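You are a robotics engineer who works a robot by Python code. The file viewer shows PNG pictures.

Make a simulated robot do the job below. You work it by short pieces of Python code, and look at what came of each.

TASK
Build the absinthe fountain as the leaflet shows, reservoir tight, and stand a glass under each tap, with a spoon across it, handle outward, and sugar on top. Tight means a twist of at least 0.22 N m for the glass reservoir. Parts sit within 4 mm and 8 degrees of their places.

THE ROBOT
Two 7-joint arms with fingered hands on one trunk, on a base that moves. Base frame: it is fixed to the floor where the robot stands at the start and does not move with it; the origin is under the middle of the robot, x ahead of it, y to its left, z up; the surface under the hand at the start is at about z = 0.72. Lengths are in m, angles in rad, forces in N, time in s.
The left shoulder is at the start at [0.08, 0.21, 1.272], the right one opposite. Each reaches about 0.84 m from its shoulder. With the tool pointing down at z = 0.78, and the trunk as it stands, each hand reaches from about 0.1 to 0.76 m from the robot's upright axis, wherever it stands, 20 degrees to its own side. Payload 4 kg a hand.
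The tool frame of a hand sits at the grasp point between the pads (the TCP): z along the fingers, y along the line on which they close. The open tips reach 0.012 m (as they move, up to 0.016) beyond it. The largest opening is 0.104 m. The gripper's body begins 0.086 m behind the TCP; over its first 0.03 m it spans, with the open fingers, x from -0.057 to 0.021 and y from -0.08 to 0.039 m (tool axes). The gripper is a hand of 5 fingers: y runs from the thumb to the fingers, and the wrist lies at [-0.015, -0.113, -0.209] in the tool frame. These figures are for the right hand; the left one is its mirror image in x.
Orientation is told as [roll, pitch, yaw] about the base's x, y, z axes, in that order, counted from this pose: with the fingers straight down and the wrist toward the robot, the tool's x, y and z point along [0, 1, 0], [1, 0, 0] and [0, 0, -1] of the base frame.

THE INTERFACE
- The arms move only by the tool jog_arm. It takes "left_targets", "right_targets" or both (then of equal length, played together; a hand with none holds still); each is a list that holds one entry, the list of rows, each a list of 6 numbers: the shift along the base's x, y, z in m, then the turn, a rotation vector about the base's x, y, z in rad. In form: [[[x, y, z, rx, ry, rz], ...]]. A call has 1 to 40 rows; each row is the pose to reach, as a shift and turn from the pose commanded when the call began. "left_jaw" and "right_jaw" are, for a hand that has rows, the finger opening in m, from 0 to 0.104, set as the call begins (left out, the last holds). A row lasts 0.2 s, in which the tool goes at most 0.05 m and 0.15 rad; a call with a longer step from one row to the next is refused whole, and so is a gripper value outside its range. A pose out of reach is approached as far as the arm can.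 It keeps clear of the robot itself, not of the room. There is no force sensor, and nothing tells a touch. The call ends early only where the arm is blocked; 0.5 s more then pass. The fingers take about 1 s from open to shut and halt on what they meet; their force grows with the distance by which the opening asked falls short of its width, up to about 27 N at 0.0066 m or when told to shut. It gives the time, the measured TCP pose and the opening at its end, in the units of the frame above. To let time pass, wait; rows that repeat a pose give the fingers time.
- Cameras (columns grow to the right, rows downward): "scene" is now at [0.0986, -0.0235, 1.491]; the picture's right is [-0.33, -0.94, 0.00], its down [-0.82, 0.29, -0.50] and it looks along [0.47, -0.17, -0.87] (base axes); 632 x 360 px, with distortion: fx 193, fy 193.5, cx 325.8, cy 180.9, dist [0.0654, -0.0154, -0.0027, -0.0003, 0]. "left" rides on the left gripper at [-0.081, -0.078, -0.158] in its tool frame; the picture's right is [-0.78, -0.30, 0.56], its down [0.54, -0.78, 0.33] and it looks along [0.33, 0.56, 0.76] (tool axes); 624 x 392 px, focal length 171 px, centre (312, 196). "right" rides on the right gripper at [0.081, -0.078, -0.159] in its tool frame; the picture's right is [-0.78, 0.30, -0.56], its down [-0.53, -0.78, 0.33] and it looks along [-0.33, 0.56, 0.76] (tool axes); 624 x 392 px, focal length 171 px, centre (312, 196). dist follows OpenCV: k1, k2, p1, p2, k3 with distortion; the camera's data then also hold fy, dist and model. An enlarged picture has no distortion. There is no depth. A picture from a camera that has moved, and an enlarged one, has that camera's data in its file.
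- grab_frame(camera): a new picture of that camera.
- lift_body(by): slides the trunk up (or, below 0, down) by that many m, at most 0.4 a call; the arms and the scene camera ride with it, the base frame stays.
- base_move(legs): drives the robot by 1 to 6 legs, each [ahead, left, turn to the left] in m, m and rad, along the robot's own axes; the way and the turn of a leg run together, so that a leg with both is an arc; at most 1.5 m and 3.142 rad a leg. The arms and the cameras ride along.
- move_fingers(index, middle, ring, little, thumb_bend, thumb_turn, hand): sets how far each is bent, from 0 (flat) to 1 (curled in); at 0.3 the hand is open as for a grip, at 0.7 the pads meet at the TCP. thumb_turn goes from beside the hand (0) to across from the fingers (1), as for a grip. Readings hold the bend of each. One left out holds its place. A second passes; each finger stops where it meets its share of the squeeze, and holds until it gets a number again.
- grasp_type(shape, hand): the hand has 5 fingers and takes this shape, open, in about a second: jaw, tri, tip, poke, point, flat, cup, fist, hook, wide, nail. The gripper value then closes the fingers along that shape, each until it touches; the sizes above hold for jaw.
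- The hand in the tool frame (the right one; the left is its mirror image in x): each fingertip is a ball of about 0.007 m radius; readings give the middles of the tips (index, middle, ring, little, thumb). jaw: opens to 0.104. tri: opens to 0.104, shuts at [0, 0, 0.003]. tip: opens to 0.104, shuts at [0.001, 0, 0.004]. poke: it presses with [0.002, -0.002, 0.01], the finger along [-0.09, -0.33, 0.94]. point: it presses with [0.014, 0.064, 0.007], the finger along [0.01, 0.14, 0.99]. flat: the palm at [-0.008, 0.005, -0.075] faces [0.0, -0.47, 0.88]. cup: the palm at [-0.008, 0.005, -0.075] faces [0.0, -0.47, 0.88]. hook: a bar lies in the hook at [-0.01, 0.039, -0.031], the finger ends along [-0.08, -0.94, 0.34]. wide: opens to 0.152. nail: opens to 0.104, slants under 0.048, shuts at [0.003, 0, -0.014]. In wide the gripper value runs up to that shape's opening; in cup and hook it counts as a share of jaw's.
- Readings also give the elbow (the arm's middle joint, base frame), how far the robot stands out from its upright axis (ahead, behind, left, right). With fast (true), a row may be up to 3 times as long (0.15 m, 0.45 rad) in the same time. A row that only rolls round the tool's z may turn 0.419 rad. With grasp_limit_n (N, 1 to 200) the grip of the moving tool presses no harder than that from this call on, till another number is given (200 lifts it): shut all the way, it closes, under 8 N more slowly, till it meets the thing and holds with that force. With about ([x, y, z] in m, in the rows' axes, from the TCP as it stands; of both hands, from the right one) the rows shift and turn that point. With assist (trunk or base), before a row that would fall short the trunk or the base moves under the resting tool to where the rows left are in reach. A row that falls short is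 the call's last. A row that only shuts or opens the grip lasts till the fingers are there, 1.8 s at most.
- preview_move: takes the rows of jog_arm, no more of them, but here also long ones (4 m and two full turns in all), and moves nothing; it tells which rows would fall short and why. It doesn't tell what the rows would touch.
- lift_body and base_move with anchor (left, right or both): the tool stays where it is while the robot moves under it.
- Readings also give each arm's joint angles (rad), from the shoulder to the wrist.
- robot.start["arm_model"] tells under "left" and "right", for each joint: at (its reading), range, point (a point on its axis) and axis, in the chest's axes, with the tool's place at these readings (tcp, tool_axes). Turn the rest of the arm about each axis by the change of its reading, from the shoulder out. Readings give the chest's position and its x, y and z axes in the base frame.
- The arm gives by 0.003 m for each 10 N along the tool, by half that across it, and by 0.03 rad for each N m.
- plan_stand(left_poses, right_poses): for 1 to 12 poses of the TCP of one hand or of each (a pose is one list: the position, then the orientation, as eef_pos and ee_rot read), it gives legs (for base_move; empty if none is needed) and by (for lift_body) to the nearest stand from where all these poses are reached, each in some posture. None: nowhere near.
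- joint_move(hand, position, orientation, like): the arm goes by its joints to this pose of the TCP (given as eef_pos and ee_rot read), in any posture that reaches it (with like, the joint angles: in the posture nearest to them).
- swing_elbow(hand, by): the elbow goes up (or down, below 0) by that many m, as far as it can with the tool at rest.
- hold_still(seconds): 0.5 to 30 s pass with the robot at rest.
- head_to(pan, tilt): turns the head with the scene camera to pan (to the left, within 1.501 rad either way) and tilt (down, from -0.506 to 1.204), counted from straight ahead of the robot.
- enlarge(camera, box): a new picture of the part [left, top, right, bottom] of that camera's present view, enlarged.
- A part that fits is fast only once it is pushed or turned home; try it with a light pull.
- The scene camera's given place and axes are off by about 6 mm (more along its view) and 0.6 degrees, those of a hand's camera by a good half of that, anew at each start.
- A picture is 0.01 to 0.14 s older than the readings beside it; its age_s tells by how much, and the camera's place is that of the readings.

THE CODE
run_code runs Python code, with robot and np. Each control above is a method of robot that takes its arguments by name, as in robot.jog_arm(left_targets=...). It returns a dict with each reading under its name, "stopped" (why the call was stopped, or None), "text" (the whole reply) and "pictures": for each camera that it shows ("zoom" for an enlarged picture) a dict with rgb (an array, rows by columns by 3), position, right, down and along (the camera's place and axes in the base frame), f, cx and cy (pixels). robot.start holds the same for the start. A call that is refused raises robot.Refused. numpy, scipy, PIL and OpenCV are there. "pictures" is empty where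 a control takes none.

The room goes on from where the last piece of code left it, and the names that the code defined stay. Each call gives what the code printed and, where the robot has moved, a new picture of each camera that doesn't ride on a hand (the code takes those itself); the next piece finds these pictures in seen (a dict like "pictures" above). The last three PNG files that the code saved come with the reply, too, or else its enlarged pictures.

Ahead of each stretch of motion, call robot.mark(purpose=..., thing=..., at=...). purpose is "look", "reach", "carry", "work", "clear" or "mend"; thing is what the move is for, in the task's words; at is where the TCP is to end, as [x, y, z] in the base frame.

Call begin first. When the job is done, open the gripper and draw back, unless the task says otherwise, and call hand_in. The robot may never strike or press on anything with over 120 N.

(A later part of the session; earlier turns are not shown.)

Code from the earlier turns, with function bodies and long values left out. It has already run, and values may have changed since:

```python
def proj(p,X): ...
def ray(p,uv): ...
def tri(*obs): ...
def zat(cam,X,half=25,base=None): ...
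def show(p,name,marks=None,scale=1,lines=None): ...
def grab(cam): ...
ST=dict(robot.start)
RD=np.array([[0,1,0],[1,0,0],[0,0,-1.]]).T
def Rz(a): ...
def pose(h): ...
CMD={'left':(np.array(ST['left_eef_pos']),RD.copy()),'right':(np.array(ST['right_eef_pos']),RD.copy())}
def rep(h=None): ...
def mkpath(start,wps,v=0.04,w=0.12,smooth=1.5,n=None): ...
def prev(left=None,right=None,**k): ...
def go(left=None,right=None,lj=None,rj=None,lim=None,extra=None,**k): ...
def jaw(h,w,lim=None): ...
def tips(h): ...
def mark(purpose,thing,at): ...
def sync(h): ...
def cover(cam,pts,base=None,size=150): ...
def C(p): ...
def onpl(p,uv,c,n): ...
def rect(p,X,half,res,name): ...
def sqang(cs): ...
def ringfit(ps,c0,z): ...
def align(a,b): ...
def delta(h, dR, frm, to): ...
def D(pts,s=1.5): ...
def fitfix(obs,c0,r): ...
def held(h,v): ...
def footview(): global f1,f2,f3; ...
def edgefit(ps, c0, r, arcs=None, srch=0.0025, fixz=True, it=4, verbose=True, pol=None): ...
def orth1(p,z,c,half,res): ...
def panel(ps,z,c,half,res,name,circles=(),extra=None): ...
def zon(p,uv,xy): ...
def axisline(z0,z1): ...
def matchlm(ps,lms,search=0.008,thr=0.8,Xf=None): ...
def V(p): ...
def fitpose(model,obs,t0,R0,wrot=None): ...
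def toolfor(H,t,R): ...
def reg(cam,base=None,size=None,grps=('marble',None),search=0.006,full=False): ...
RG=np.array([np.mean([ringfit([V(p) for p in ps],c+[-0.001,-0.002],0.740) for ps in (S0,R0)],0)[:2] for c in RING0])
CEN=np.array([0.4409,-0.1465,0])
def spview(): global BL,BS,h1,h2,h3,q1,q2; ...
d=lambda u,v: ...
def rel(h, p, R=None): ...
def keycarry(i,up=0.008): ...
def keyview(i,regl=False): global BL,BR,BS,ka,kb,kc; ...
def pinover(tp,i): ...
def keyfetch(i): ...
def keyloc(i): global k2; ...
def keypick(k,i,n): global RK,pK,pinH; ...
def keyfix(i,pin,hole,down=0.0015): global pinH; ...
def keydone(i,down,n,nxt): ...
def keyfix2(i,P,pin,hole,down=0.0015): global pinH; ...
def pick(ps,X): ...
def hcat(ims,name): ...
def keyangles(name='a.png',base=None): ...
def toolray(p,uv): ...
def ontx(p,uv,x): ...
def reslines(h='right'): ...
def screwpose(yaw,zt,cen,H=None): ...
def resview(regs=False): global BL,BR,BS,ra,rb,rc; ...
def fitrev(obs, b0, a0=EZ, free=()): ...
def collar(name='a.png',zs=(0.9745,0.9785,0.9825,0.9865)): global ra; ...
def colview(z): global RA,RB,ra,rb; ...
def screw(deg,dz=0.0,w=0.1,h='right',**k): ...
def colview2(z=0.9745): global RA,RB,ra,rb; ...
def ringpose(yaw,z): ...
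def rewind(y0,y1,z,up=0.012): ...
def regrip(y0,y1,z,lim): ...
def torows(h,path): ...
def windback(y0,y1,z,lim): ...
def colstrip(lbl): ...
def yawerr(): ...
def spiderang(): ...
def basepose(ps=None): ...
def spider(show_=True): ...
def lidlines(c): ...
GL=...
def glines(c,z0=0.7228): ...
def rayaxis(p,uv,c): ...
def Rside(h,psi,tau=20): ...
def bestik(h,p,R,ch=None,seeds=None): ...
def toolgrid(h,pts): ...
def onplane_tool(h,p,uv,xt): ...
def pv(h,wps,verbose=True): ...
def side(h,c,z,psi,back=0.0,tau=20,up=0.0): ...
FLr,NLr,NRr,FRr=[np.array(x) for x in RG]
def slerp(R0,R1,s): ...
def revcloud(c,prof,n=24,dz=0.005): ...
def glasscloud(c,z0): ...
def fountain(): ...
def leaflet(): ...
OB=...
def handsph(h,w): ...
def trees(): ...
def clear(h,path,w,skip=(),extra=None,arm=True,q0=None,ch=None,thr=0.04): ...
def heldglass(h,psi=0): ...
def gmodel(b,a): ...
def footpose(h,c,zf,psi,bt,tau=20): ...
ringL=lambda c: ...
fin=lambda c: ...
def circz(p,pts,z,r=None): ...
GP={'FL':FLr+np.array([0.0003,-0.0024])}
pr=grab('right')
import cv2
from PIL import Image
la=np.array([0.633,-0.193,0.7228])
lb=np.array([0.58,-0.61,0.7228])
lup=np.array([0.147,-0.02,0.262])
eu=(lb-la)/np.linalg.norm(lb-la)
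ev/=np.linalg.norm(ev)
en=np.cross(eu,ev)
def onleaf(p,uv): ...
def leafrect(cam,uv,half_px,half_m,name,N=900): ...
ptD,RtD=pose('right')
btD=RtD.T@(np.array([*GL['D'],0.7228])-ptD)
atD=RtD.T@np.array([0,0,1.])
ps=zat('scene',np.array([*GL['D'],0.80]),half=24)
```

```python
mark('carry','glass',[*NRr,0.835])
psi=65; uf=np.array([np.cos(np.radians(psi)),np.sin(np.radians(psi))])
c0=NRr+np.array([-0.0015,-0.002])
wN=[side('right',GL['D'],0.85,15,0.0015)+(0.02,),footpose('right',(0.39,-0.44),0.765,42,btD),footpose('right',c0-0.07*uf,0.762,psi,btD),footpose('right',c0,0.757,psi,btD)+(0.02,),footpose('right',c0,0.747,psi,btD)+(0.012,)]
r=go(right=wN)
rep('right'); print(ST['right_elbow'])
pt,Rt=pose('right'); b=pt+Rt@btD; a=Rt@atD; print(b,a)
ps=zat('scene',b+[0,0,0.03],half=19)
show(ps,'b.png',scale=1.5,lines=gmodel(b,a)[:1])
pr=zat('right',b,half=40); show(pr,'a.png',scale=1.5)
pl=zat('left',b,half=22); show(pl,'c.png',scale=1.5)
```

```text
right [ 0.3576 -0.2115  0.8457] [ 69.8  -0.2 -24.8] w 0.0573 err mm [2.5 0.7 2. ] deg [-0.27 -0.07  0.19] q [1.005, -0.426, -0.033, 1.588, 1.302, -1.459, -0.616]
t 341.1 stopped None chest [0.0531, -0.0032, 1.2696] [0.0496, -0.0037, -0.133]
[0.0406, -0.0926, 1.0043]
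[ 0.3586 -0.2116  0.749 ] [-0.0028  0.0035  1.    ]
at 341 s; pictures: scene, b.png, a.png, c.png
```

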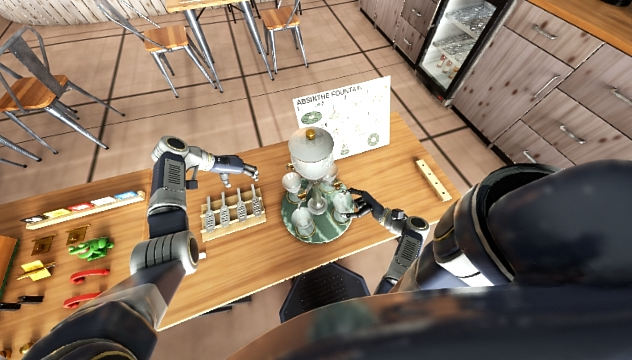

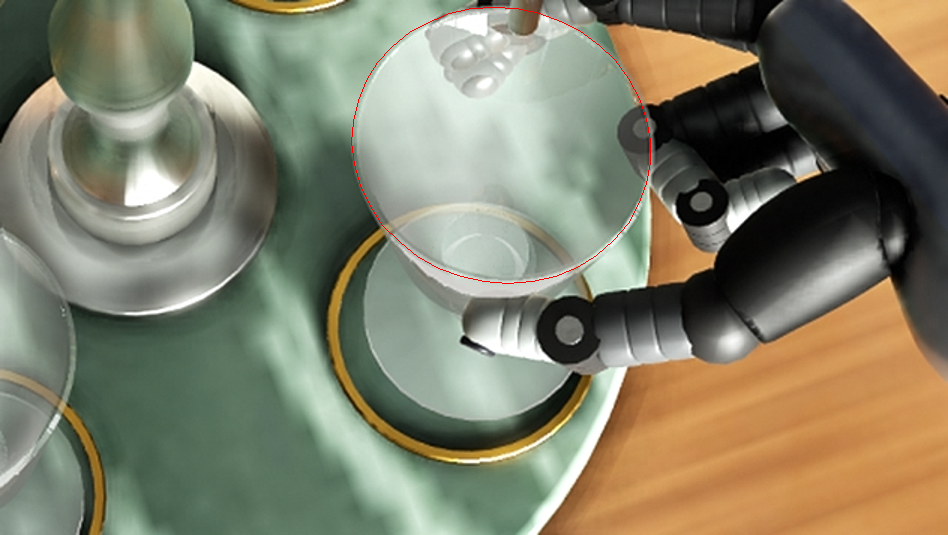

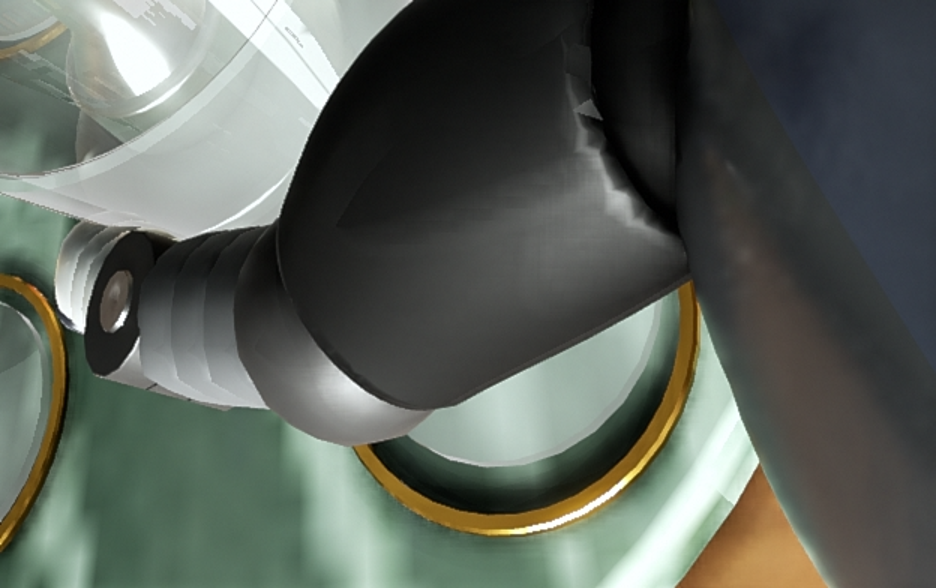

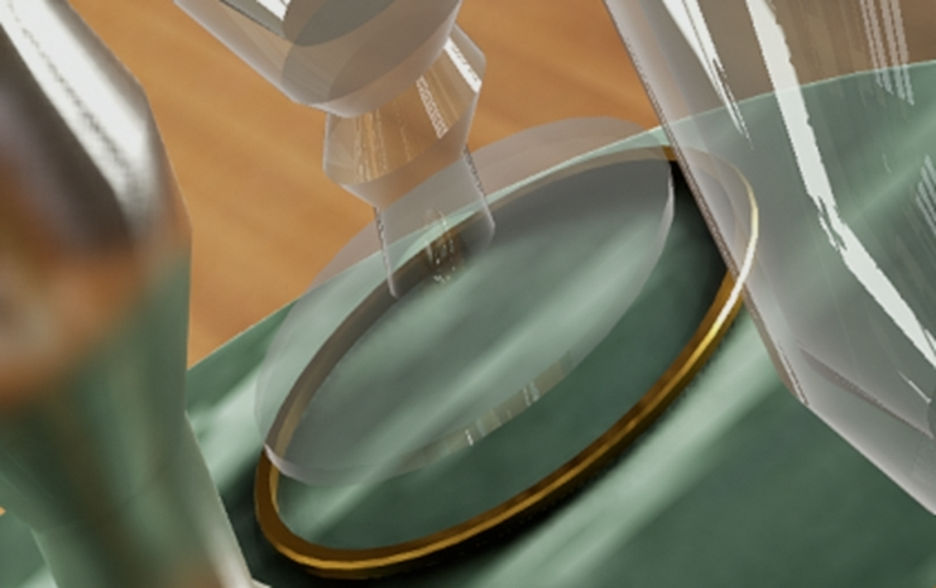

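```python
rs=circz(ps,[(385,232),(345,278),(333,330),(350,395),(400,440),(470,457),(540,436),(583,390),(587,290),(560,245),(500,210),(440,209)],0.7405,0.0372)
rr=circz(pr,[(362,447),(420,503),(510,526),(600,497),(660,430),(687,350),(686,285)],0.7405,0.0372)
rl=circz(pl,[(268,460),(268,515),(305,555),(370,563),(470,532),(580,465),(680,370),(735,285),(752,215),(725,165),(665,152)],0.7405,0.0372)
print(rs,rr,rl)
for zf in (0.748,0.750,0.752):
    fs=circz(ps,[(385,245),(365,300),(378,360),(420,404),(478,420),(540,402),(570,375)],zf+0.0,0.032)
    fr=circz(pr,[(408,435),(450,459),(505,466),(570,445),(625,395),(652,340),(660,305)],zf,0.032)
    fl=circz(pl,[(268,455),(300,480),(360,484),(450,458),(550,392),(630,310),(670,225)],zf,0.032)
    print(zf,[np.round((a_[0]-b_[0])*1000,1) for a_,b_ in ((fs,rs),(fr,rr),(fl,rl))],[round(x[2]*1000,1) for x in (fs,fr,fl)])
```

```text
(array([ 0.3575, -0.2105]), 0.0372, np.float64(0.0011613263506980095)) (array([ 0.3573, -0.2137]), 0.0372, np.float64(0.0003921067273874382)) (array([ 0.3591, -0.2086]), 0.0372, np.float64(0.0006964210442428898))
0.748 [array([ 1.4, -4. ]), array([ 1.8, -3.2]), array([ 0.9, -3.7])] [np.float64(0.3), np.float64(0.3), np.float64(0.8)]
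0.75 [array([ 0.9, -3.6]), array([ 1.1, -3.8]), array([ 2.3, -0.8])] [np.float64(0.4), np.float64(0.4), np.float64(1.0)]
0.752 [array([ 0.3, -3.3]), array([ 0.3, -4.4]), array([3.8, 2. ])] [np.float64(0.4), np.float64(0.5), np.float64(1.2)]
at 341 s; pictures: none, as the robot has not moved
```

```python
cD=c0+np.array([-0.0014,0.0036])
r=go(right=[footpose('right',cD,0.7450,psi,btD)+(0.004,),footpose('right',cD,0.7378,psi,btD)+(0.004,)])
rep('right')
pt,Rt=pose('right'); b=pt+Rt@btD; a=Rt@atD; print(b,a)
ps=zat('scene',np.array([*NRr,0.76]),half=15)
show(ps,'b.png',scale=1.5,lines=fin(NRr)[1:])
pl=zat('left',np.array([*NRr,0.74]),half=22); show(pl,'c.png',scale=1.5)
```

```text
right [ 0.3551 -0.2073  0.836 ] [ 69.8  -0.1 -24.8] w 0.0573 err mm [1.4 1.3 1.5] deg [-0.22  0.04  0.19] q [1.004, -0.428, -0.03, 1.555, 1.307, -1.452, -0.649]
t 342.5 stopped None chest [0.0534, -0.003, 1.2687] [0.0496, -0.0037, -0.133]
[ 0.3559 -0.2073  0.7393] [-0.001   0.0027  1.    ]
at 342 s; pictures: scene, b.png, c.png
```

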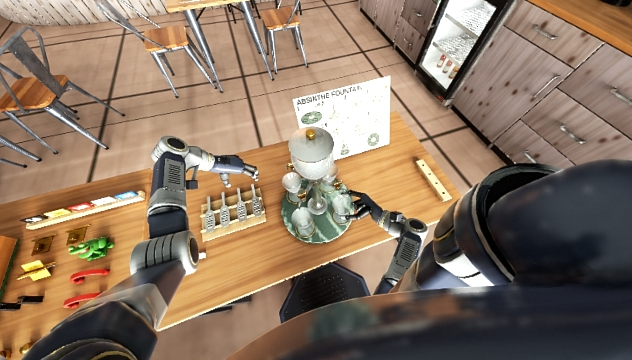

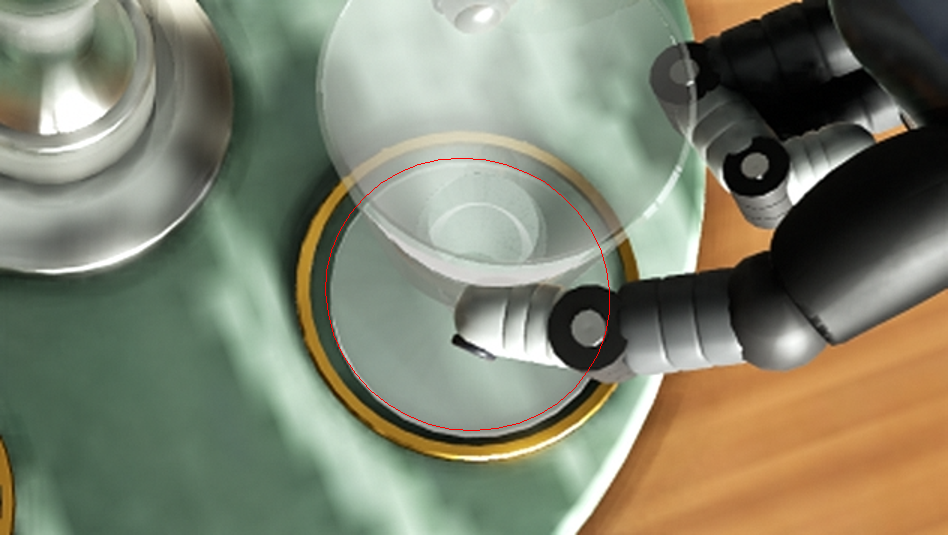

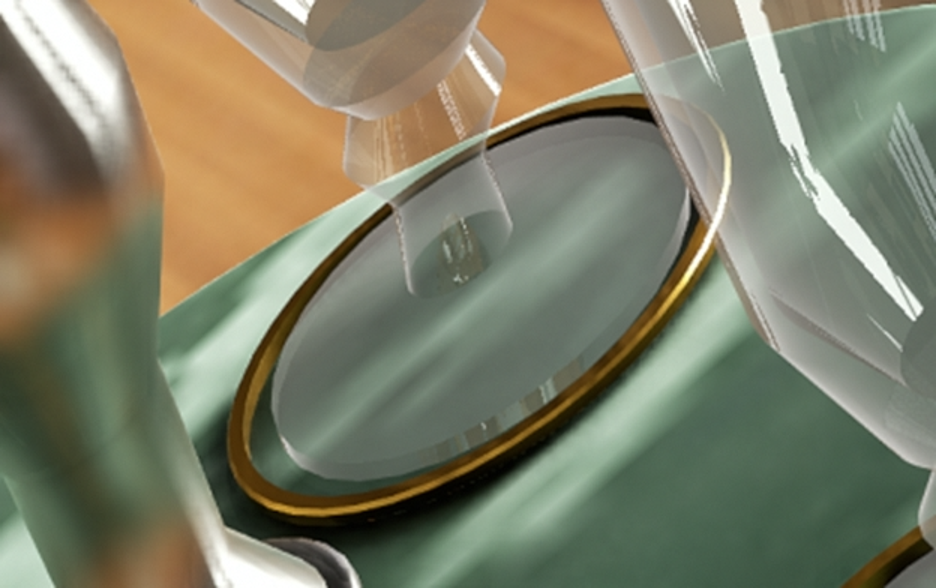

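```python
OB['gD']=glasscloud(NRr,0.7384)
pF,RF=footpose('right',cD+np.array([0.0006,0]),0.7366,psi,btD)
UF=np.array([*uf,0])
RP=Rz(60)@RD
wout=[(pF-UF*0.075+[0,0,0.006],RF,0.025),(np.array([0.30,-0.33,0.88]),slerp(RF,RP,0.3)),(np.array([0.27,-0.36,0.96]),RP)]
_=clear('right',mkpath((pF,RF),wout),0.088,thr=0.06)
_=prev(right=wout)
seedT=[[0.5,0.8,-0.5,1.7,0.8,-1.6,0.0],[1.0,1.2,-0.8,1.9,1.3,-1.5,-0.5],[0.0,0.3,0.3,2.0,0.1,-1.8,-0.5]]
for yaw in (40,60,82):
    q,e,m,J=bestik('right',np.array([0.27,-0.36,0.96]),Rz(yaw)@RD,seeds=seedT)
    print(yaw,np.round(q,2),round(e,4),round(m,2),'elbow',np.round(J[3],2),'wrist',np.round(J[5],2))
```

```text
right 20 rows: {'gD': (8, 'tip', 0)}
20 rows: right hand would fall short: row 9, 10, 11, 12, 13, 14, 15, 16, 17, 18, 19, 20 (row 9: joint 6 at its end (1 is at the shoulder); short by 0.005 m and 0.052 rad; another posture of the arm reaches the last pose; with assist the robot looks for a place from which the rows are in reach)
right fingertips at the last pose, as now bent (base frame): [[0.283, -0.323, 0.957], [0.297, -0.331, 0.957], [0.291, -0.375, 1.027], [0.301, -0.382, 1.032], [0.253, -0.388, 0.958]]
40 [ 1.87  0.37 -1.07  2.05  1.1  -2.01 -1.05] 0.0328 0.0 elbow [ 0.04 -0.31  0.99] wrist [ 0.22 -0.45  1.18]
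60 [ 1.87  0.55 -1.2   1.96  1.32 -2.01 -1.24] 0.0186 0.0 elbow [ 0.02 -0.35  1.01] wrist [ 0.24 -0.47  1.17]
82 [ 1.8   1.43 -1.86  1.89  2.01 -1.31 -1.6 ] 0.0 0.06 elbow [-0.02 -0.49  1.23] wrist [ 0.27 -0.47  1.17]
at 342 s; pictures: scene
```

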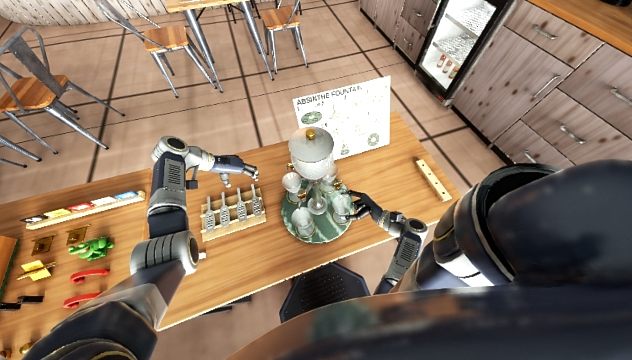

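```python
for mid,end,yaw in (((0.38,-0.42,1.0),(0.43,-0.33,1.22),30),((0.42,-0.45,0.95),(0.45,-0.33,1.22),50),((0.36,-0.40,1.02),(0.45,-0.30,1.22),70),((0.36,-0.38,1.05),(0.42,-0.30,1.22),20)):
    RP=Rz(yaw)@RD
    wout=[(pF-UF*0.075+[0,0,0.006],RF,0.025),(np.array(mid),slerp(RF,RP,0.45)),(np.array(end),RP)]
    _=clear('right',mkpath((pF,RF),wout),0.088,thr=0.06,arm=False)
    _=prev(right=wout)
```

```text
right 18 rows: {'gD': (8, 'tip', 0)}
18 rows: every row is in reach
right fingertips at the last pose, as now bent (base frame): [[0.46, -0.304, 1.217], [0.467, -0.318, 1.217], [0.44, -0.353, 1.287], [0.446, -0.364, 1.292], [0.401, -0.346, 1.218]]
right 19 rows: {'gD': (8, 'tip', 0)}
19 rows: every row is in reach
right fingertips at the last pose, as now bent (base frame): [[0.47, -0.295, 1.217], [0.481, -0.306, 1.217], [0.468, -0.349, 1.287], [0.476, -0.357, 1.292], [0.429, -0.355, 1.218]]
right 21 rows: {'gD': (8, 'tip', 0)}
21 rows: every row is in reach
right fingertips at the last pose, as now bent (base frame): [[0.457, -0.261, 1.217], [0.472, -0.267, 1.217], [0.473, -0.312, 1.287], [0.484, -0.317, 1.292], [0.439, -0.331, 1.218]]
right 17 rows: {'gD': (8, 'tip', 0)}
17 rows: every row is in reach
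right fingertips at the last pose, as now bent (base frame): [[0.454, -0.279, 1.217], [0.459, -0.294, 1.217], [0.426, -0.324, 1.287], [0.429, -0.336, 1.292], [0.389, -0.31, 1.218]]
at 342 s; pictures: scene
```

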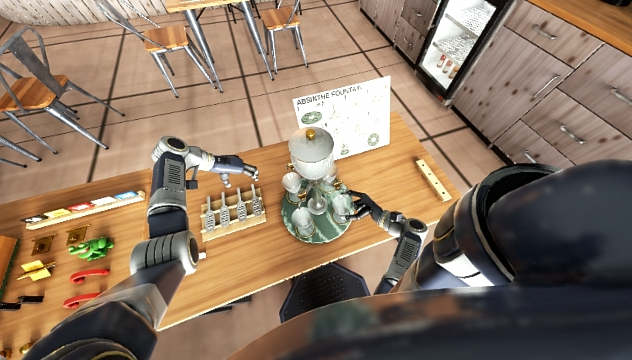

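```python
r=go(right=[(pF,RF,0.002)])
mark('clear','glass',[0.45,-0.31,1.22])
r=jaw('right',0.088)
assert ST['right_width']>0.08
RP=Rz(65)@RD
wout=[(pF-UF*0.075+[0,0,0.006],RF,0.025),(np.array([0.36,-0.41,1.02]),slerp(RF,RP,0.45)),(np.array([0.45,-0.31,1.22]),RP)]
r=go(right=wout)
rep('right'); print(ST['right_elbow'])
ps=zat('scene',np.array([CEN[0],CEN[1],0.80]),half=40)
show(ps,'a.png',lines=sum([fin(c) for c in RG],[]),scale=1.5)
ps=zat('scene',np.array([*NRr,0.79]),half=22)
show(ps,'b.png',lines=fin(NRr)+ringL(NRr),scale=1.5)
pr=grab('right'); show(pr,'c.png',scale=2)
```

```text
right [ 0.4526 -0.3099  1.222 ] [ 0.   0.  65.1] w 0.0882 err mm [2.6 0.1 2. ] deg [0.   0.   0.15] q [1.033, 1.51, -0.859, 1.534, 1.934, -1.782, -0.618]
t 350.0 stopped None chest [0.0528, -0.0044, 1.268] [0.0496, -0.0037, -0.133]
[0.2044, -0.5041, 1.2362]
at 350 s; pictures: scene, a.png, b.png, c.png
```

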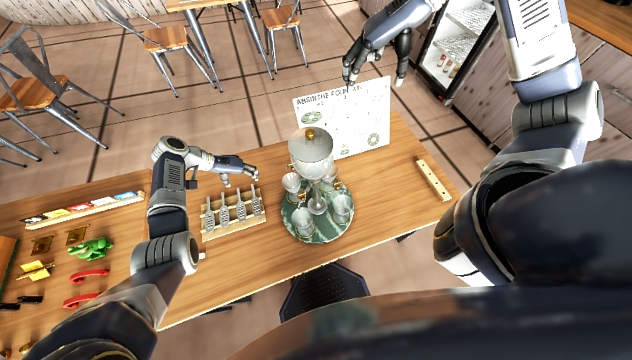

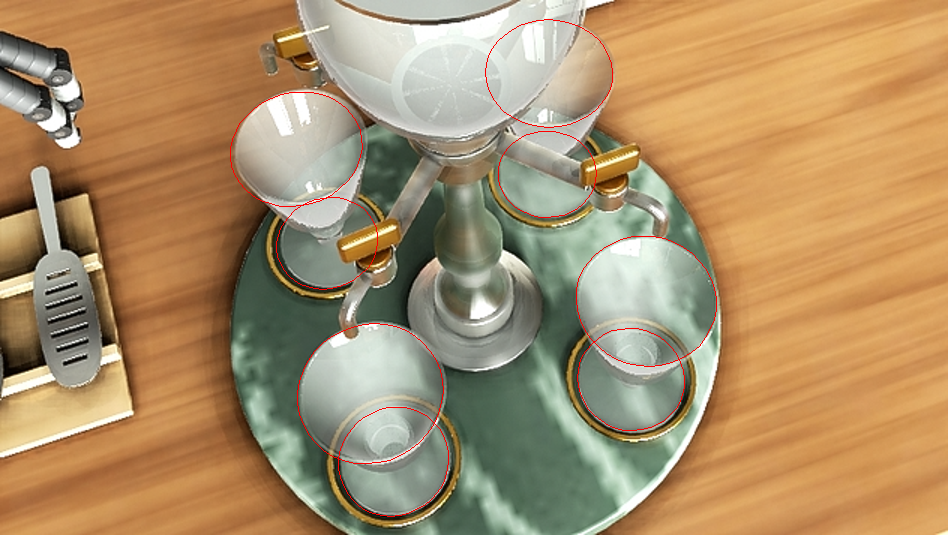

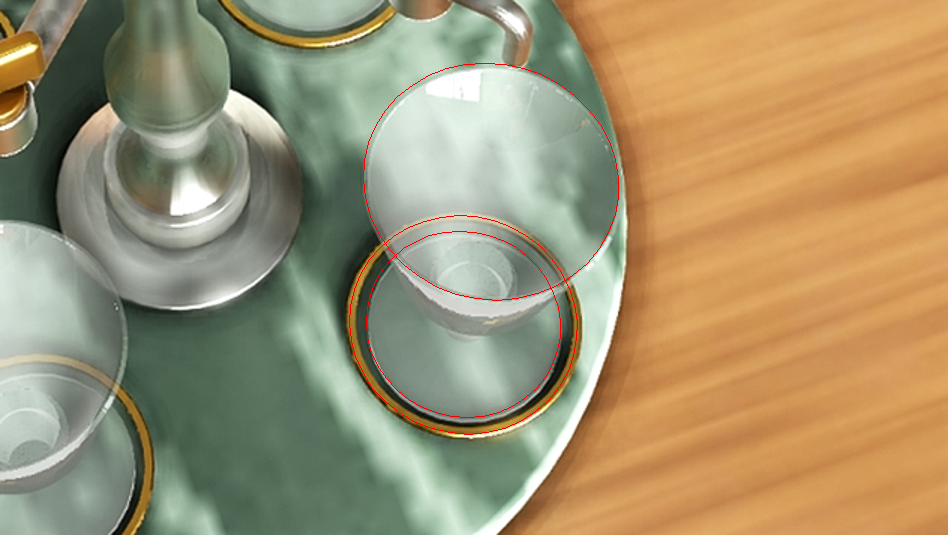

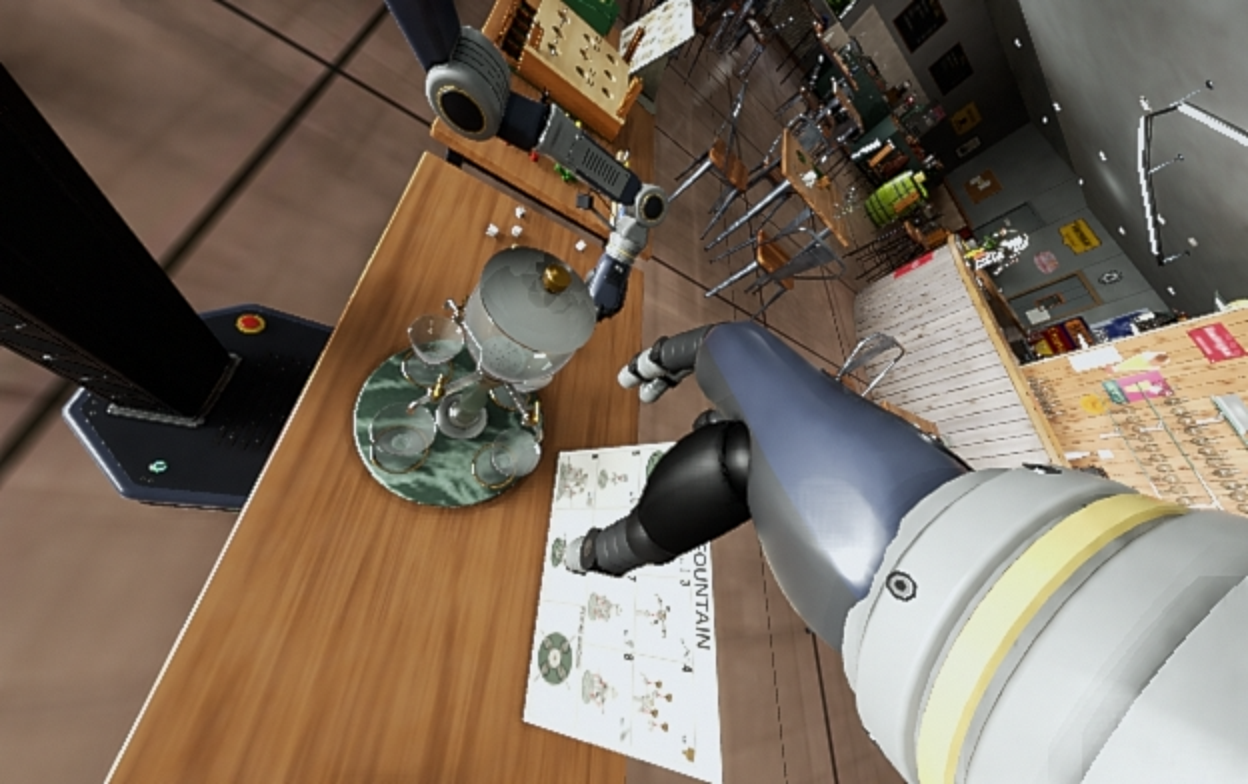

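```python
GP['NR']=NRr+np.array([-0.0008,0.0])
ps=zat('scene',np.array([0.60,0.165,0.738]),half=38)
show(ps,'a.png',scale=1.5)
pl=zat('left',np.array([0.595,0.105,0.738]),half=85)
show(pl,'b.png',scale=1.5)
pl2=zat('left',np.array([0.61,0.205,0.738]),half=95)
show(pl2,'c.png',scale=1.5)
```

```text
at 350 s; pictures: a.png, b.png, c.png
```

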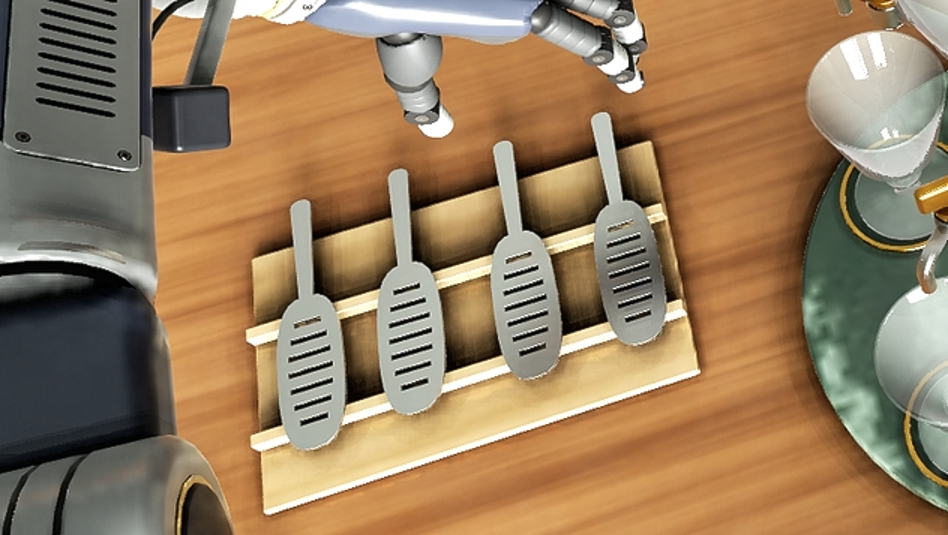

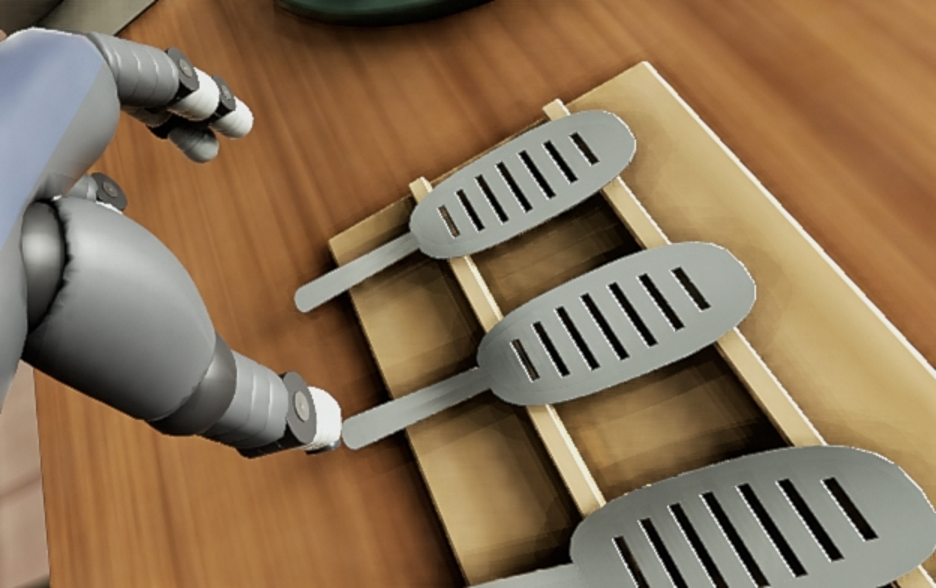

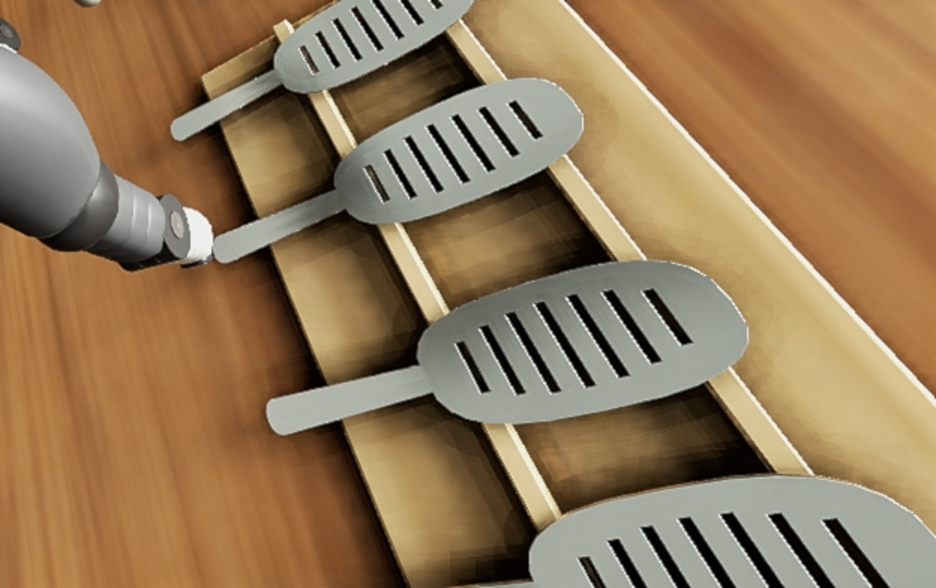

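```python
def T2(a,b):
    X=tri((a[0],d(*a[1])),(b[0],d(*b[1])))
    return X
pairs={'s1 end':((600,112),(pl,(297,303))),'s1 mid':((630,269),(pl,(515,186))),'s1 tip':((643,345),(pl,(635,139))),
 's2 end':((502,141),(pl,(343,437))),'s2 mid':((526,301),(pl,(604,327))),'s2 tip':((536,379),(pl,(755,283))),
 's3 end':((398,169),(pl2,(267,418))),'s3 mid':((411,335),(pl2,(565,344))),'s3 tip':((413,415),(pl2,(748,327))),
 'rack corner':((653,141),(pl,(329,240))),'rack corner2':((697,370),(pl,(642,63)))}
for k,(a,(p_,b_)) in pairs.items():
    print(k,T2((ps,a),(p_,b_)))
```

```text
s1 end (array([0.665 , 0.0638, 0.7361]), [0.0002, 0.0002])
s1 mid (array([0.5541, 0.0792, 0.737 ]), [0.0006, 0.0006])
s1 tip (array([0.5086, 0.0885, 0.7301]), [0.0014, 0.0014])
s2 end (array([0.6734, 0.1234, 0.7362]), [0.0001, 0.0001])
s2 mid (array([0.5629, 0.1389, 0.7367]), [0.0005, 0.0005])
s2 tip (array([0.517 , 0.1491, 0.7307]), [0.0018, 0.0018])
s3 end (array([0.6846, 0.1852, 0.735 ]), [0.0002, 0.0002])
s3 mid (array([0.573 , 0.2029, 0.737 ]), [0.0005, 0.0005])
s3 tip (array([0.5284, 0.2161, 0.7317]), [0.002, 0.002])
rack corner (array([0.6389, 0.0419, 0.723 ]), [0.0002, 0.0002])
rack corner2 (array([0.4832, 0.065 , 0.7255]), [0.0003, 0.0003])
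at 350 s; pictures: none, as the robot has not moved
```

```python
def rect(p,c,z,ang,hx,hy,res=0.0002):
    # image with axis 'ang' (deg) pointing right, centred on c
    a=np.radians(ang); ex=np.array([np.cos(a),np.sin(a),0]); ey=np.array([-np.sin(a),np.cos(a),0])
    xs=np.arange(-hx,hx,res)+res/2; ys=np.arange(hy,-hy,-res)-res/2
    U,Vv=np.meshgrid(xs,ys)
    P=np.array([c[0],c[1],z])+U.reshape(-1,1)*ex+Vv.reshape(-1,1)*ey
    q=np.array(proj(p,P)).reshape(len(ys),len(xs),2).astype(np.float32)
    return cv2.remap(np.ascontiguousarray(p['rgb']).astype(np.uint8),q[...,0],q[...,1],cv2.INTER_CUBIC)
SP0=[np.array(x) for x in ((0.5541,0.0792),(0.5629,0.1389),(0.573,0.2029),(0.582,0.263))]
ims=[]
SPZ=[]
for i,c in enumerate(SP0):
    cc=c+0.03*np.array([np.cos(np.radians(-7.8)),np.sin(np.radians(-7.8))])
    z=zat('scene',np.array([*cc,0.7365]),half=26); SPZ.append(z)
    im=rect(z,cc,0.7365,-7.8,0.095,0.025).copy()
    h,w_=im.shape[:2]
    cv2.line(im,(0,h//2),(w_,h//2),(255,0,0),1); cv2.line(im,(int((0.095-0.03)/0.0002),0),(int((0.095-0.03)/0.0002),h),(255,0,0),1)
    ims.append(im)
Image.fromarray(np.vstack(ims)).save('a.png')
ims=[]
for i,(c,p_) in enumerate(zip(SP0[:3],(pl,pl,pl2))):
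    cc=c+0.03*np.array([np.cos(np.radians(-7.8)),np.sin(np.radians(-7.8))])
    im=rect(p_,cc,0.7365,-7.8,0.095,0.025).copy()
    cv2.line(im,(0,h//2),(w_,h//2),(255,0,0),1); cv2.line(im,(int((0.095-0.03)/0.0002),0),(int((0.095-0.03)/0.0002),h),(255,0,0),1)
    ims.append(im)
Image.fromarray(np.vstack(ims)).save('b.png')
```

```text
at 350 s; pictures: a.png, b.png
```

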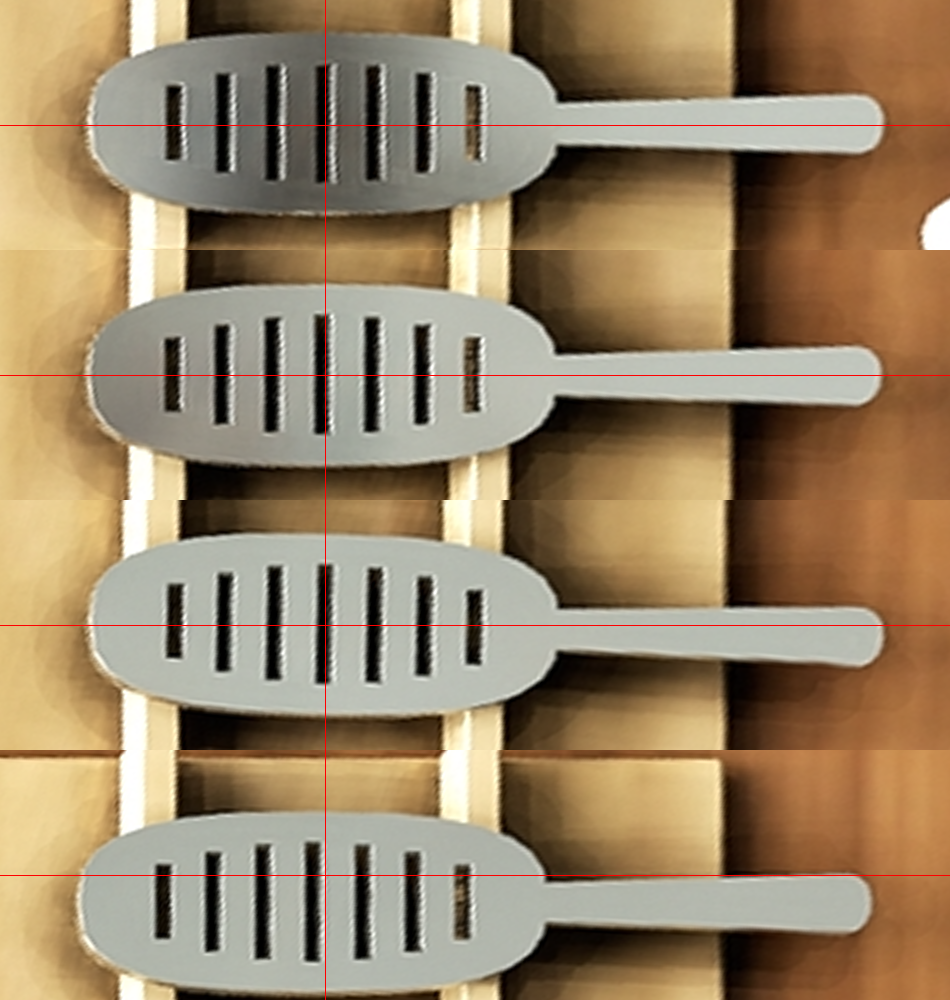

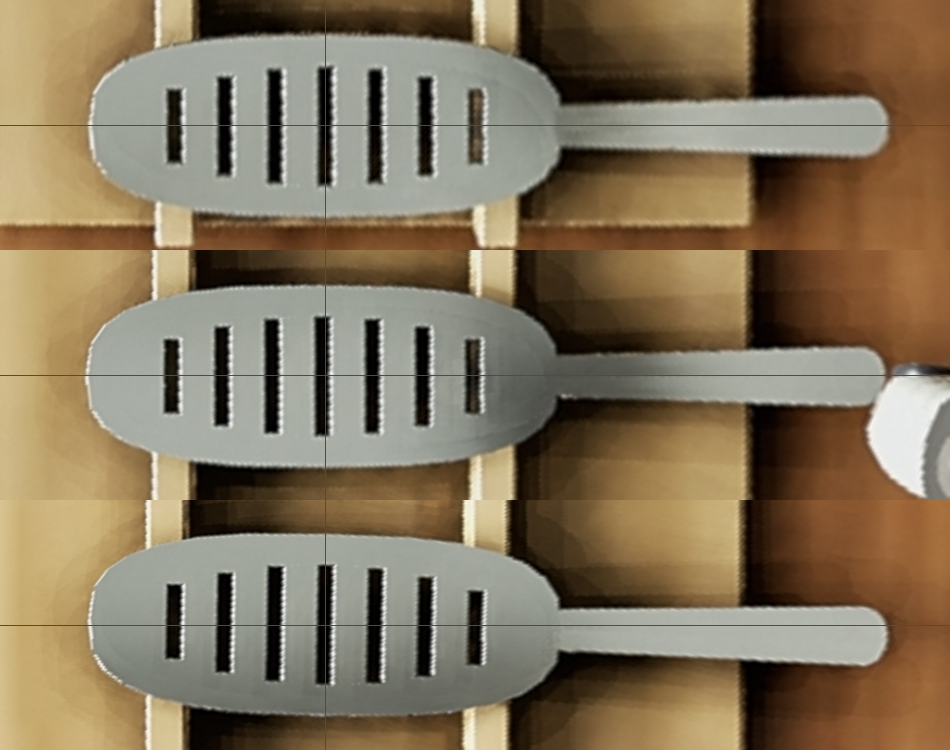

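```python
def uvec(a): return np.array([np.cos(np.radians(a)),np.sin(np.radians(a))])
SP=[(np.array([0.5541,0.0794]),-7.8),(np.array([0.5625,0.139]),-7.9),(np.array([0.573,0.2031]),-9.15),(np.array([0.5789,0.2578]),-7.8)]
# spoon outline (top face), origin at the middle slot
_t=np.linspace(0,2*np.pi,60)
_bx=0.0468*np.sign(np.cos(_t))*np.abs(np.cos(_t))**(2/2.6); _by=0.018*np.sign(np.sin(_t))*np.abs(np.sin(_t))**(2/2.6)
SOUT=[np.column_stack([_bx,_by,0*_bx]),np.array([[0.0465,0.0044,0],[0.107,0.006,0],[0.1105,0.0035,0],[0.1115,0,0],[0.1105,-0.0035,0],[0.107,-0.006,0],[0.0465,-0.0044,0]]),np.array([[0,-0.012,0],[0,0.012,0]])]
def slines(c,ang,z,R=None):
    Rm=Rz(ang) if R is None else R
    return [np.array([c[0],c[1],z])+L@Rm.T for L in SOUT]
SG=0.071
def spgrip(h,c,ang,z):
    return (np.array([*(c+SG*uvec(ang)),z]),Rz(ang-90 if h=='left' else ang+90)@RD)
c,ang=SP[0]
mark('reach','spoon',list(spgrip('left',c,ang,0.7385)[0]))
r=go(left=[spgrip('left',c,ang,0.785),spgrip('left',c,ang,0.757)+(0.015,)],lj=0.034)
rep('left'); print(tips('left')); print(ST['left_fingertips'])
g=spgrip('left',c,ang,0.74)[0]
ps=zat('scene',g,half=16); show(ps,'a.png',lines=slines(c,ang,0.7365),marks=list(tips('left')),scale=1.5)
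pl=zat('left',g,half=50); show(pl,'b.png',lines=slines(c,ang,0.7365),marks=list(tips('left')),scale=1.5)
```

```text
left [0.6244 0.0708 0.7577] [ -0.2   0.1 -97.5] w 0.0369 err mm [-0.   1.   0.7] deg [0.08 0.16 0.28] q [0.188, 0.817, -0.304, 0.435, 0.902, -1.333, -1.815]
t 351.4 stopped None chest [0.053, -0.0043, 1.268] [0.0496, -0.0037, -0.133]
[[0.6134 0.0497 0.7543]
 [0.6311 0.0465 0.7542]
 [0.6498 0.0748 0.8127]
 [0.6613 0.0733 0.8194]
 [0.6284 0.0945 0.7557]]
[[-0.0081, 0.0224, 0.0034], [0.0098, 0.0232, 0.0034], [0.0245, -0.0073, -0.0551], [0.0361, -0.0074, -0.0618], [0.0009, -0.024, 0.002]]
at 351 s; pictures: scene, a.png, b.png
```

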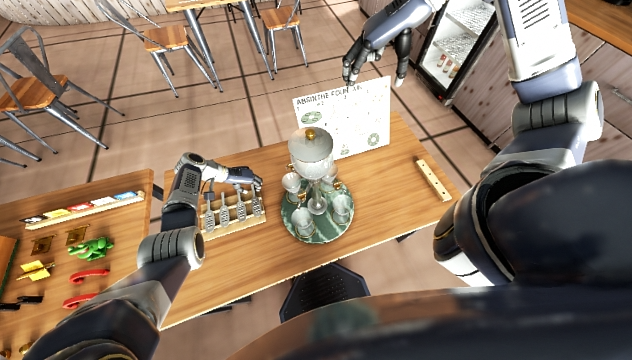

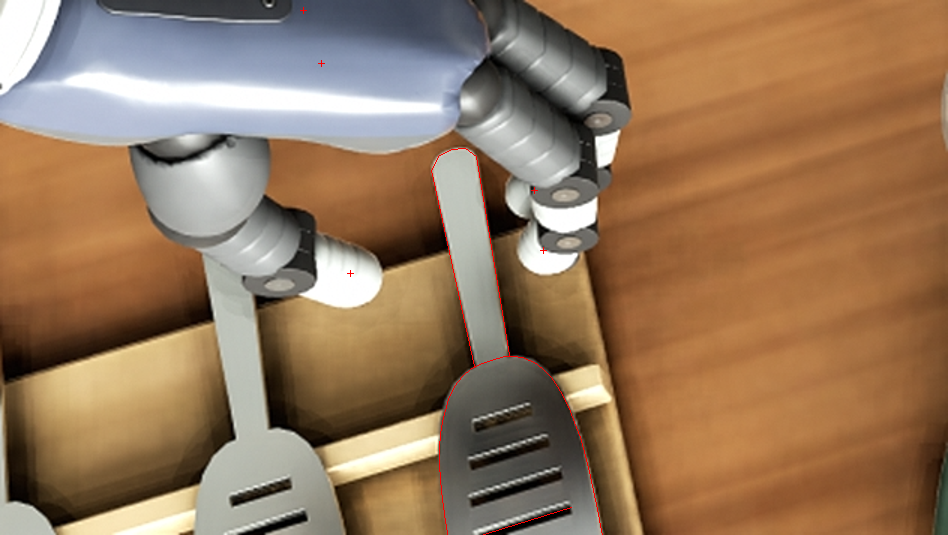

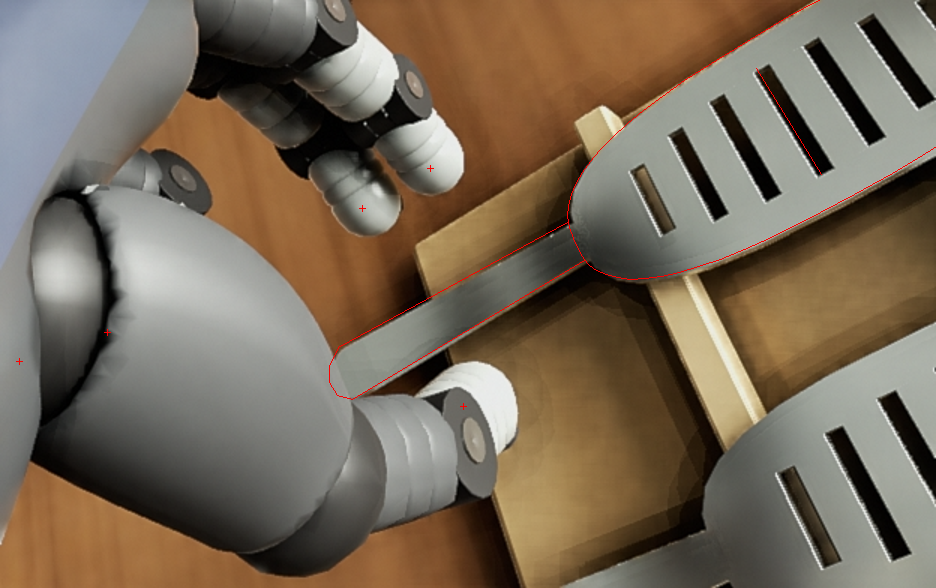

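```python
r=go(left=[spgrip('left',c,ang,0.7378)+(0.008,)])
rep('left')
r=jaw('left',0.0,lim=10)
rep('left'); print(tips('left')); print(ST['left_fingertips'])
ps=zat('scene',g,half=16); show(ps,'a.png',lines=slines(c,ang,0.7365),marks=list(tips('left')),scale=1.5)
pl=zat('left',g-np.array([*(0.025*uvec(ang)),0]),half=75); show(pl,'b.png',lines=slines(c,ang,0.7365),marks=list(tips('left')),scale=1.5)
```

```text
left [0.6237 0.0692 0.7382] [ -0.2  -0.1 -97.5] w 0.0332 err mm [-0.7 -0.6  0.4] deg [-0.03  0.23  0.28] q [0.157, 0.864, -0.284, 0.276, 0.923, -1.262, -1.895]
t 352.5 stopped None chest [0.053, -0.0043, 1.268] [0.0496, -0.0037, -0.133]
left [0.624  0.0695 0.7385] [ -0.2   0.1 -97.4] w 0.0047 err mm [-0.4 -0.3  0.7] deg [0.08 0.16 0.4 ] q [0.159, 0.862, -0.286, 0.279, 0.922, -1.262, -1.894]
t 354.2 stopped None chest [0.0529, -0.0043, 1.268] [0.0496, -0.0037, -0.133]
[[0.615  0.0631 0.7344]
 [0.6318 0.0621 0.7342]
 [0.6505 0.0736 0.7938]
 [0.6602 0.0728 0.8016]
 [0.6254 0.0822 0.7353]]
[[-0.0081, 0.0075, 0.0041], [0.0087, 0.0063, 0.0043], [0.0256, -0.0075, -0.0554], [0.0353, -0.008, -0.0632], [-0.0002, -0.0128, 0.0032]]
at 354 s; pictures: scene, a.png, b.png
```

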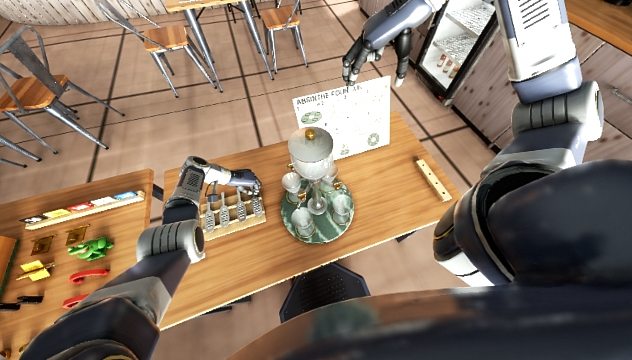

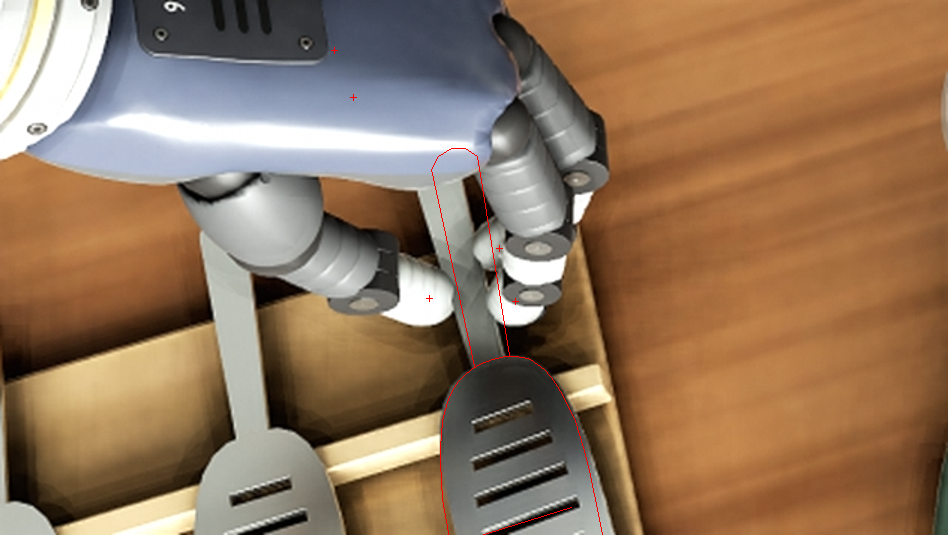

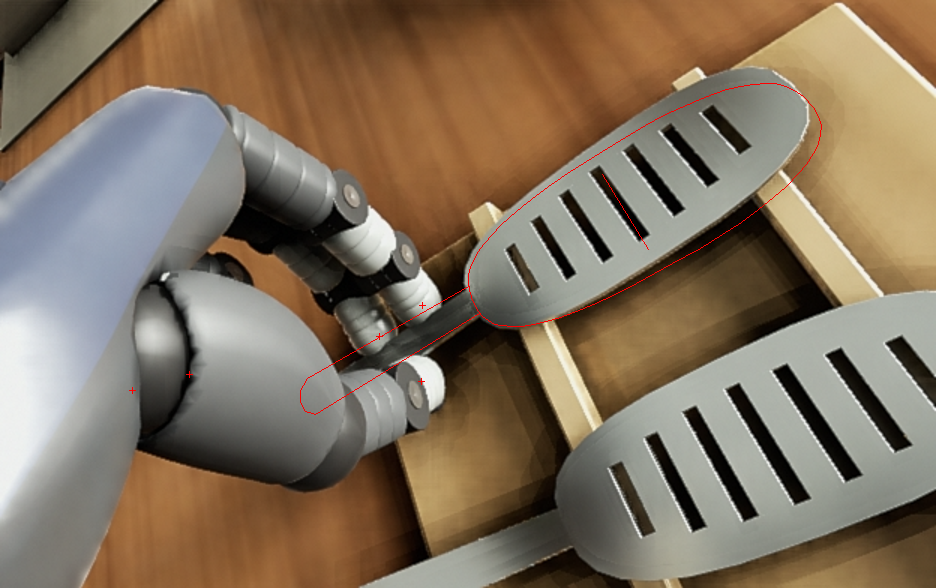

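```python
mark('carry','spoon',[*(FLr+SG*uvec(37.2)),0.867])
r=go(left=[spgrip('left',c,ang,0.75)+(0.008,),spgrip('left',c,ang,0.775)+(0.015,)])
rep('left'); print(ST['left_fingertips'])
pt,Rt=pose('left')
zs=pt[2]-0.002
ps=zat('scene',np.array([*(c+0.02*uvec(ang)),zs]),half=24); show(ps,'a.png',lines=slines(c,ang,zs),scale=1.5)
pl=zat('left',np.array([*(c+0.03*uvec(ang)),zs]),half=75); show(pl,'b.png',lines=slines(c,ang,zs),scale=1.5)
```

```text
left [0.6238 0.0715 0.7777] [ -0.2   0.1 -97.4] w 0.0 err mm [-0.6  1.7  2.7] deg [0.08 0.16 0.4 ] q [0.206, 0.796, -0.305, 0.538, 0.881, -1.389, -1.758]
t 355.7 stopped None chest [0.053, -0.0043, 1.268] [0.0496, -0.0037, -0.133]
[[-0.009, 0.0051, 0.0039], [0.009, 0.0029, 0.0038], [0.0255, -0.0063, -0.0547], [0.0353, -0.0078, -0.0623], [0.0, -0.007, 0.0031]]
at 356 s; pictures: scene, a.png, b.png
```

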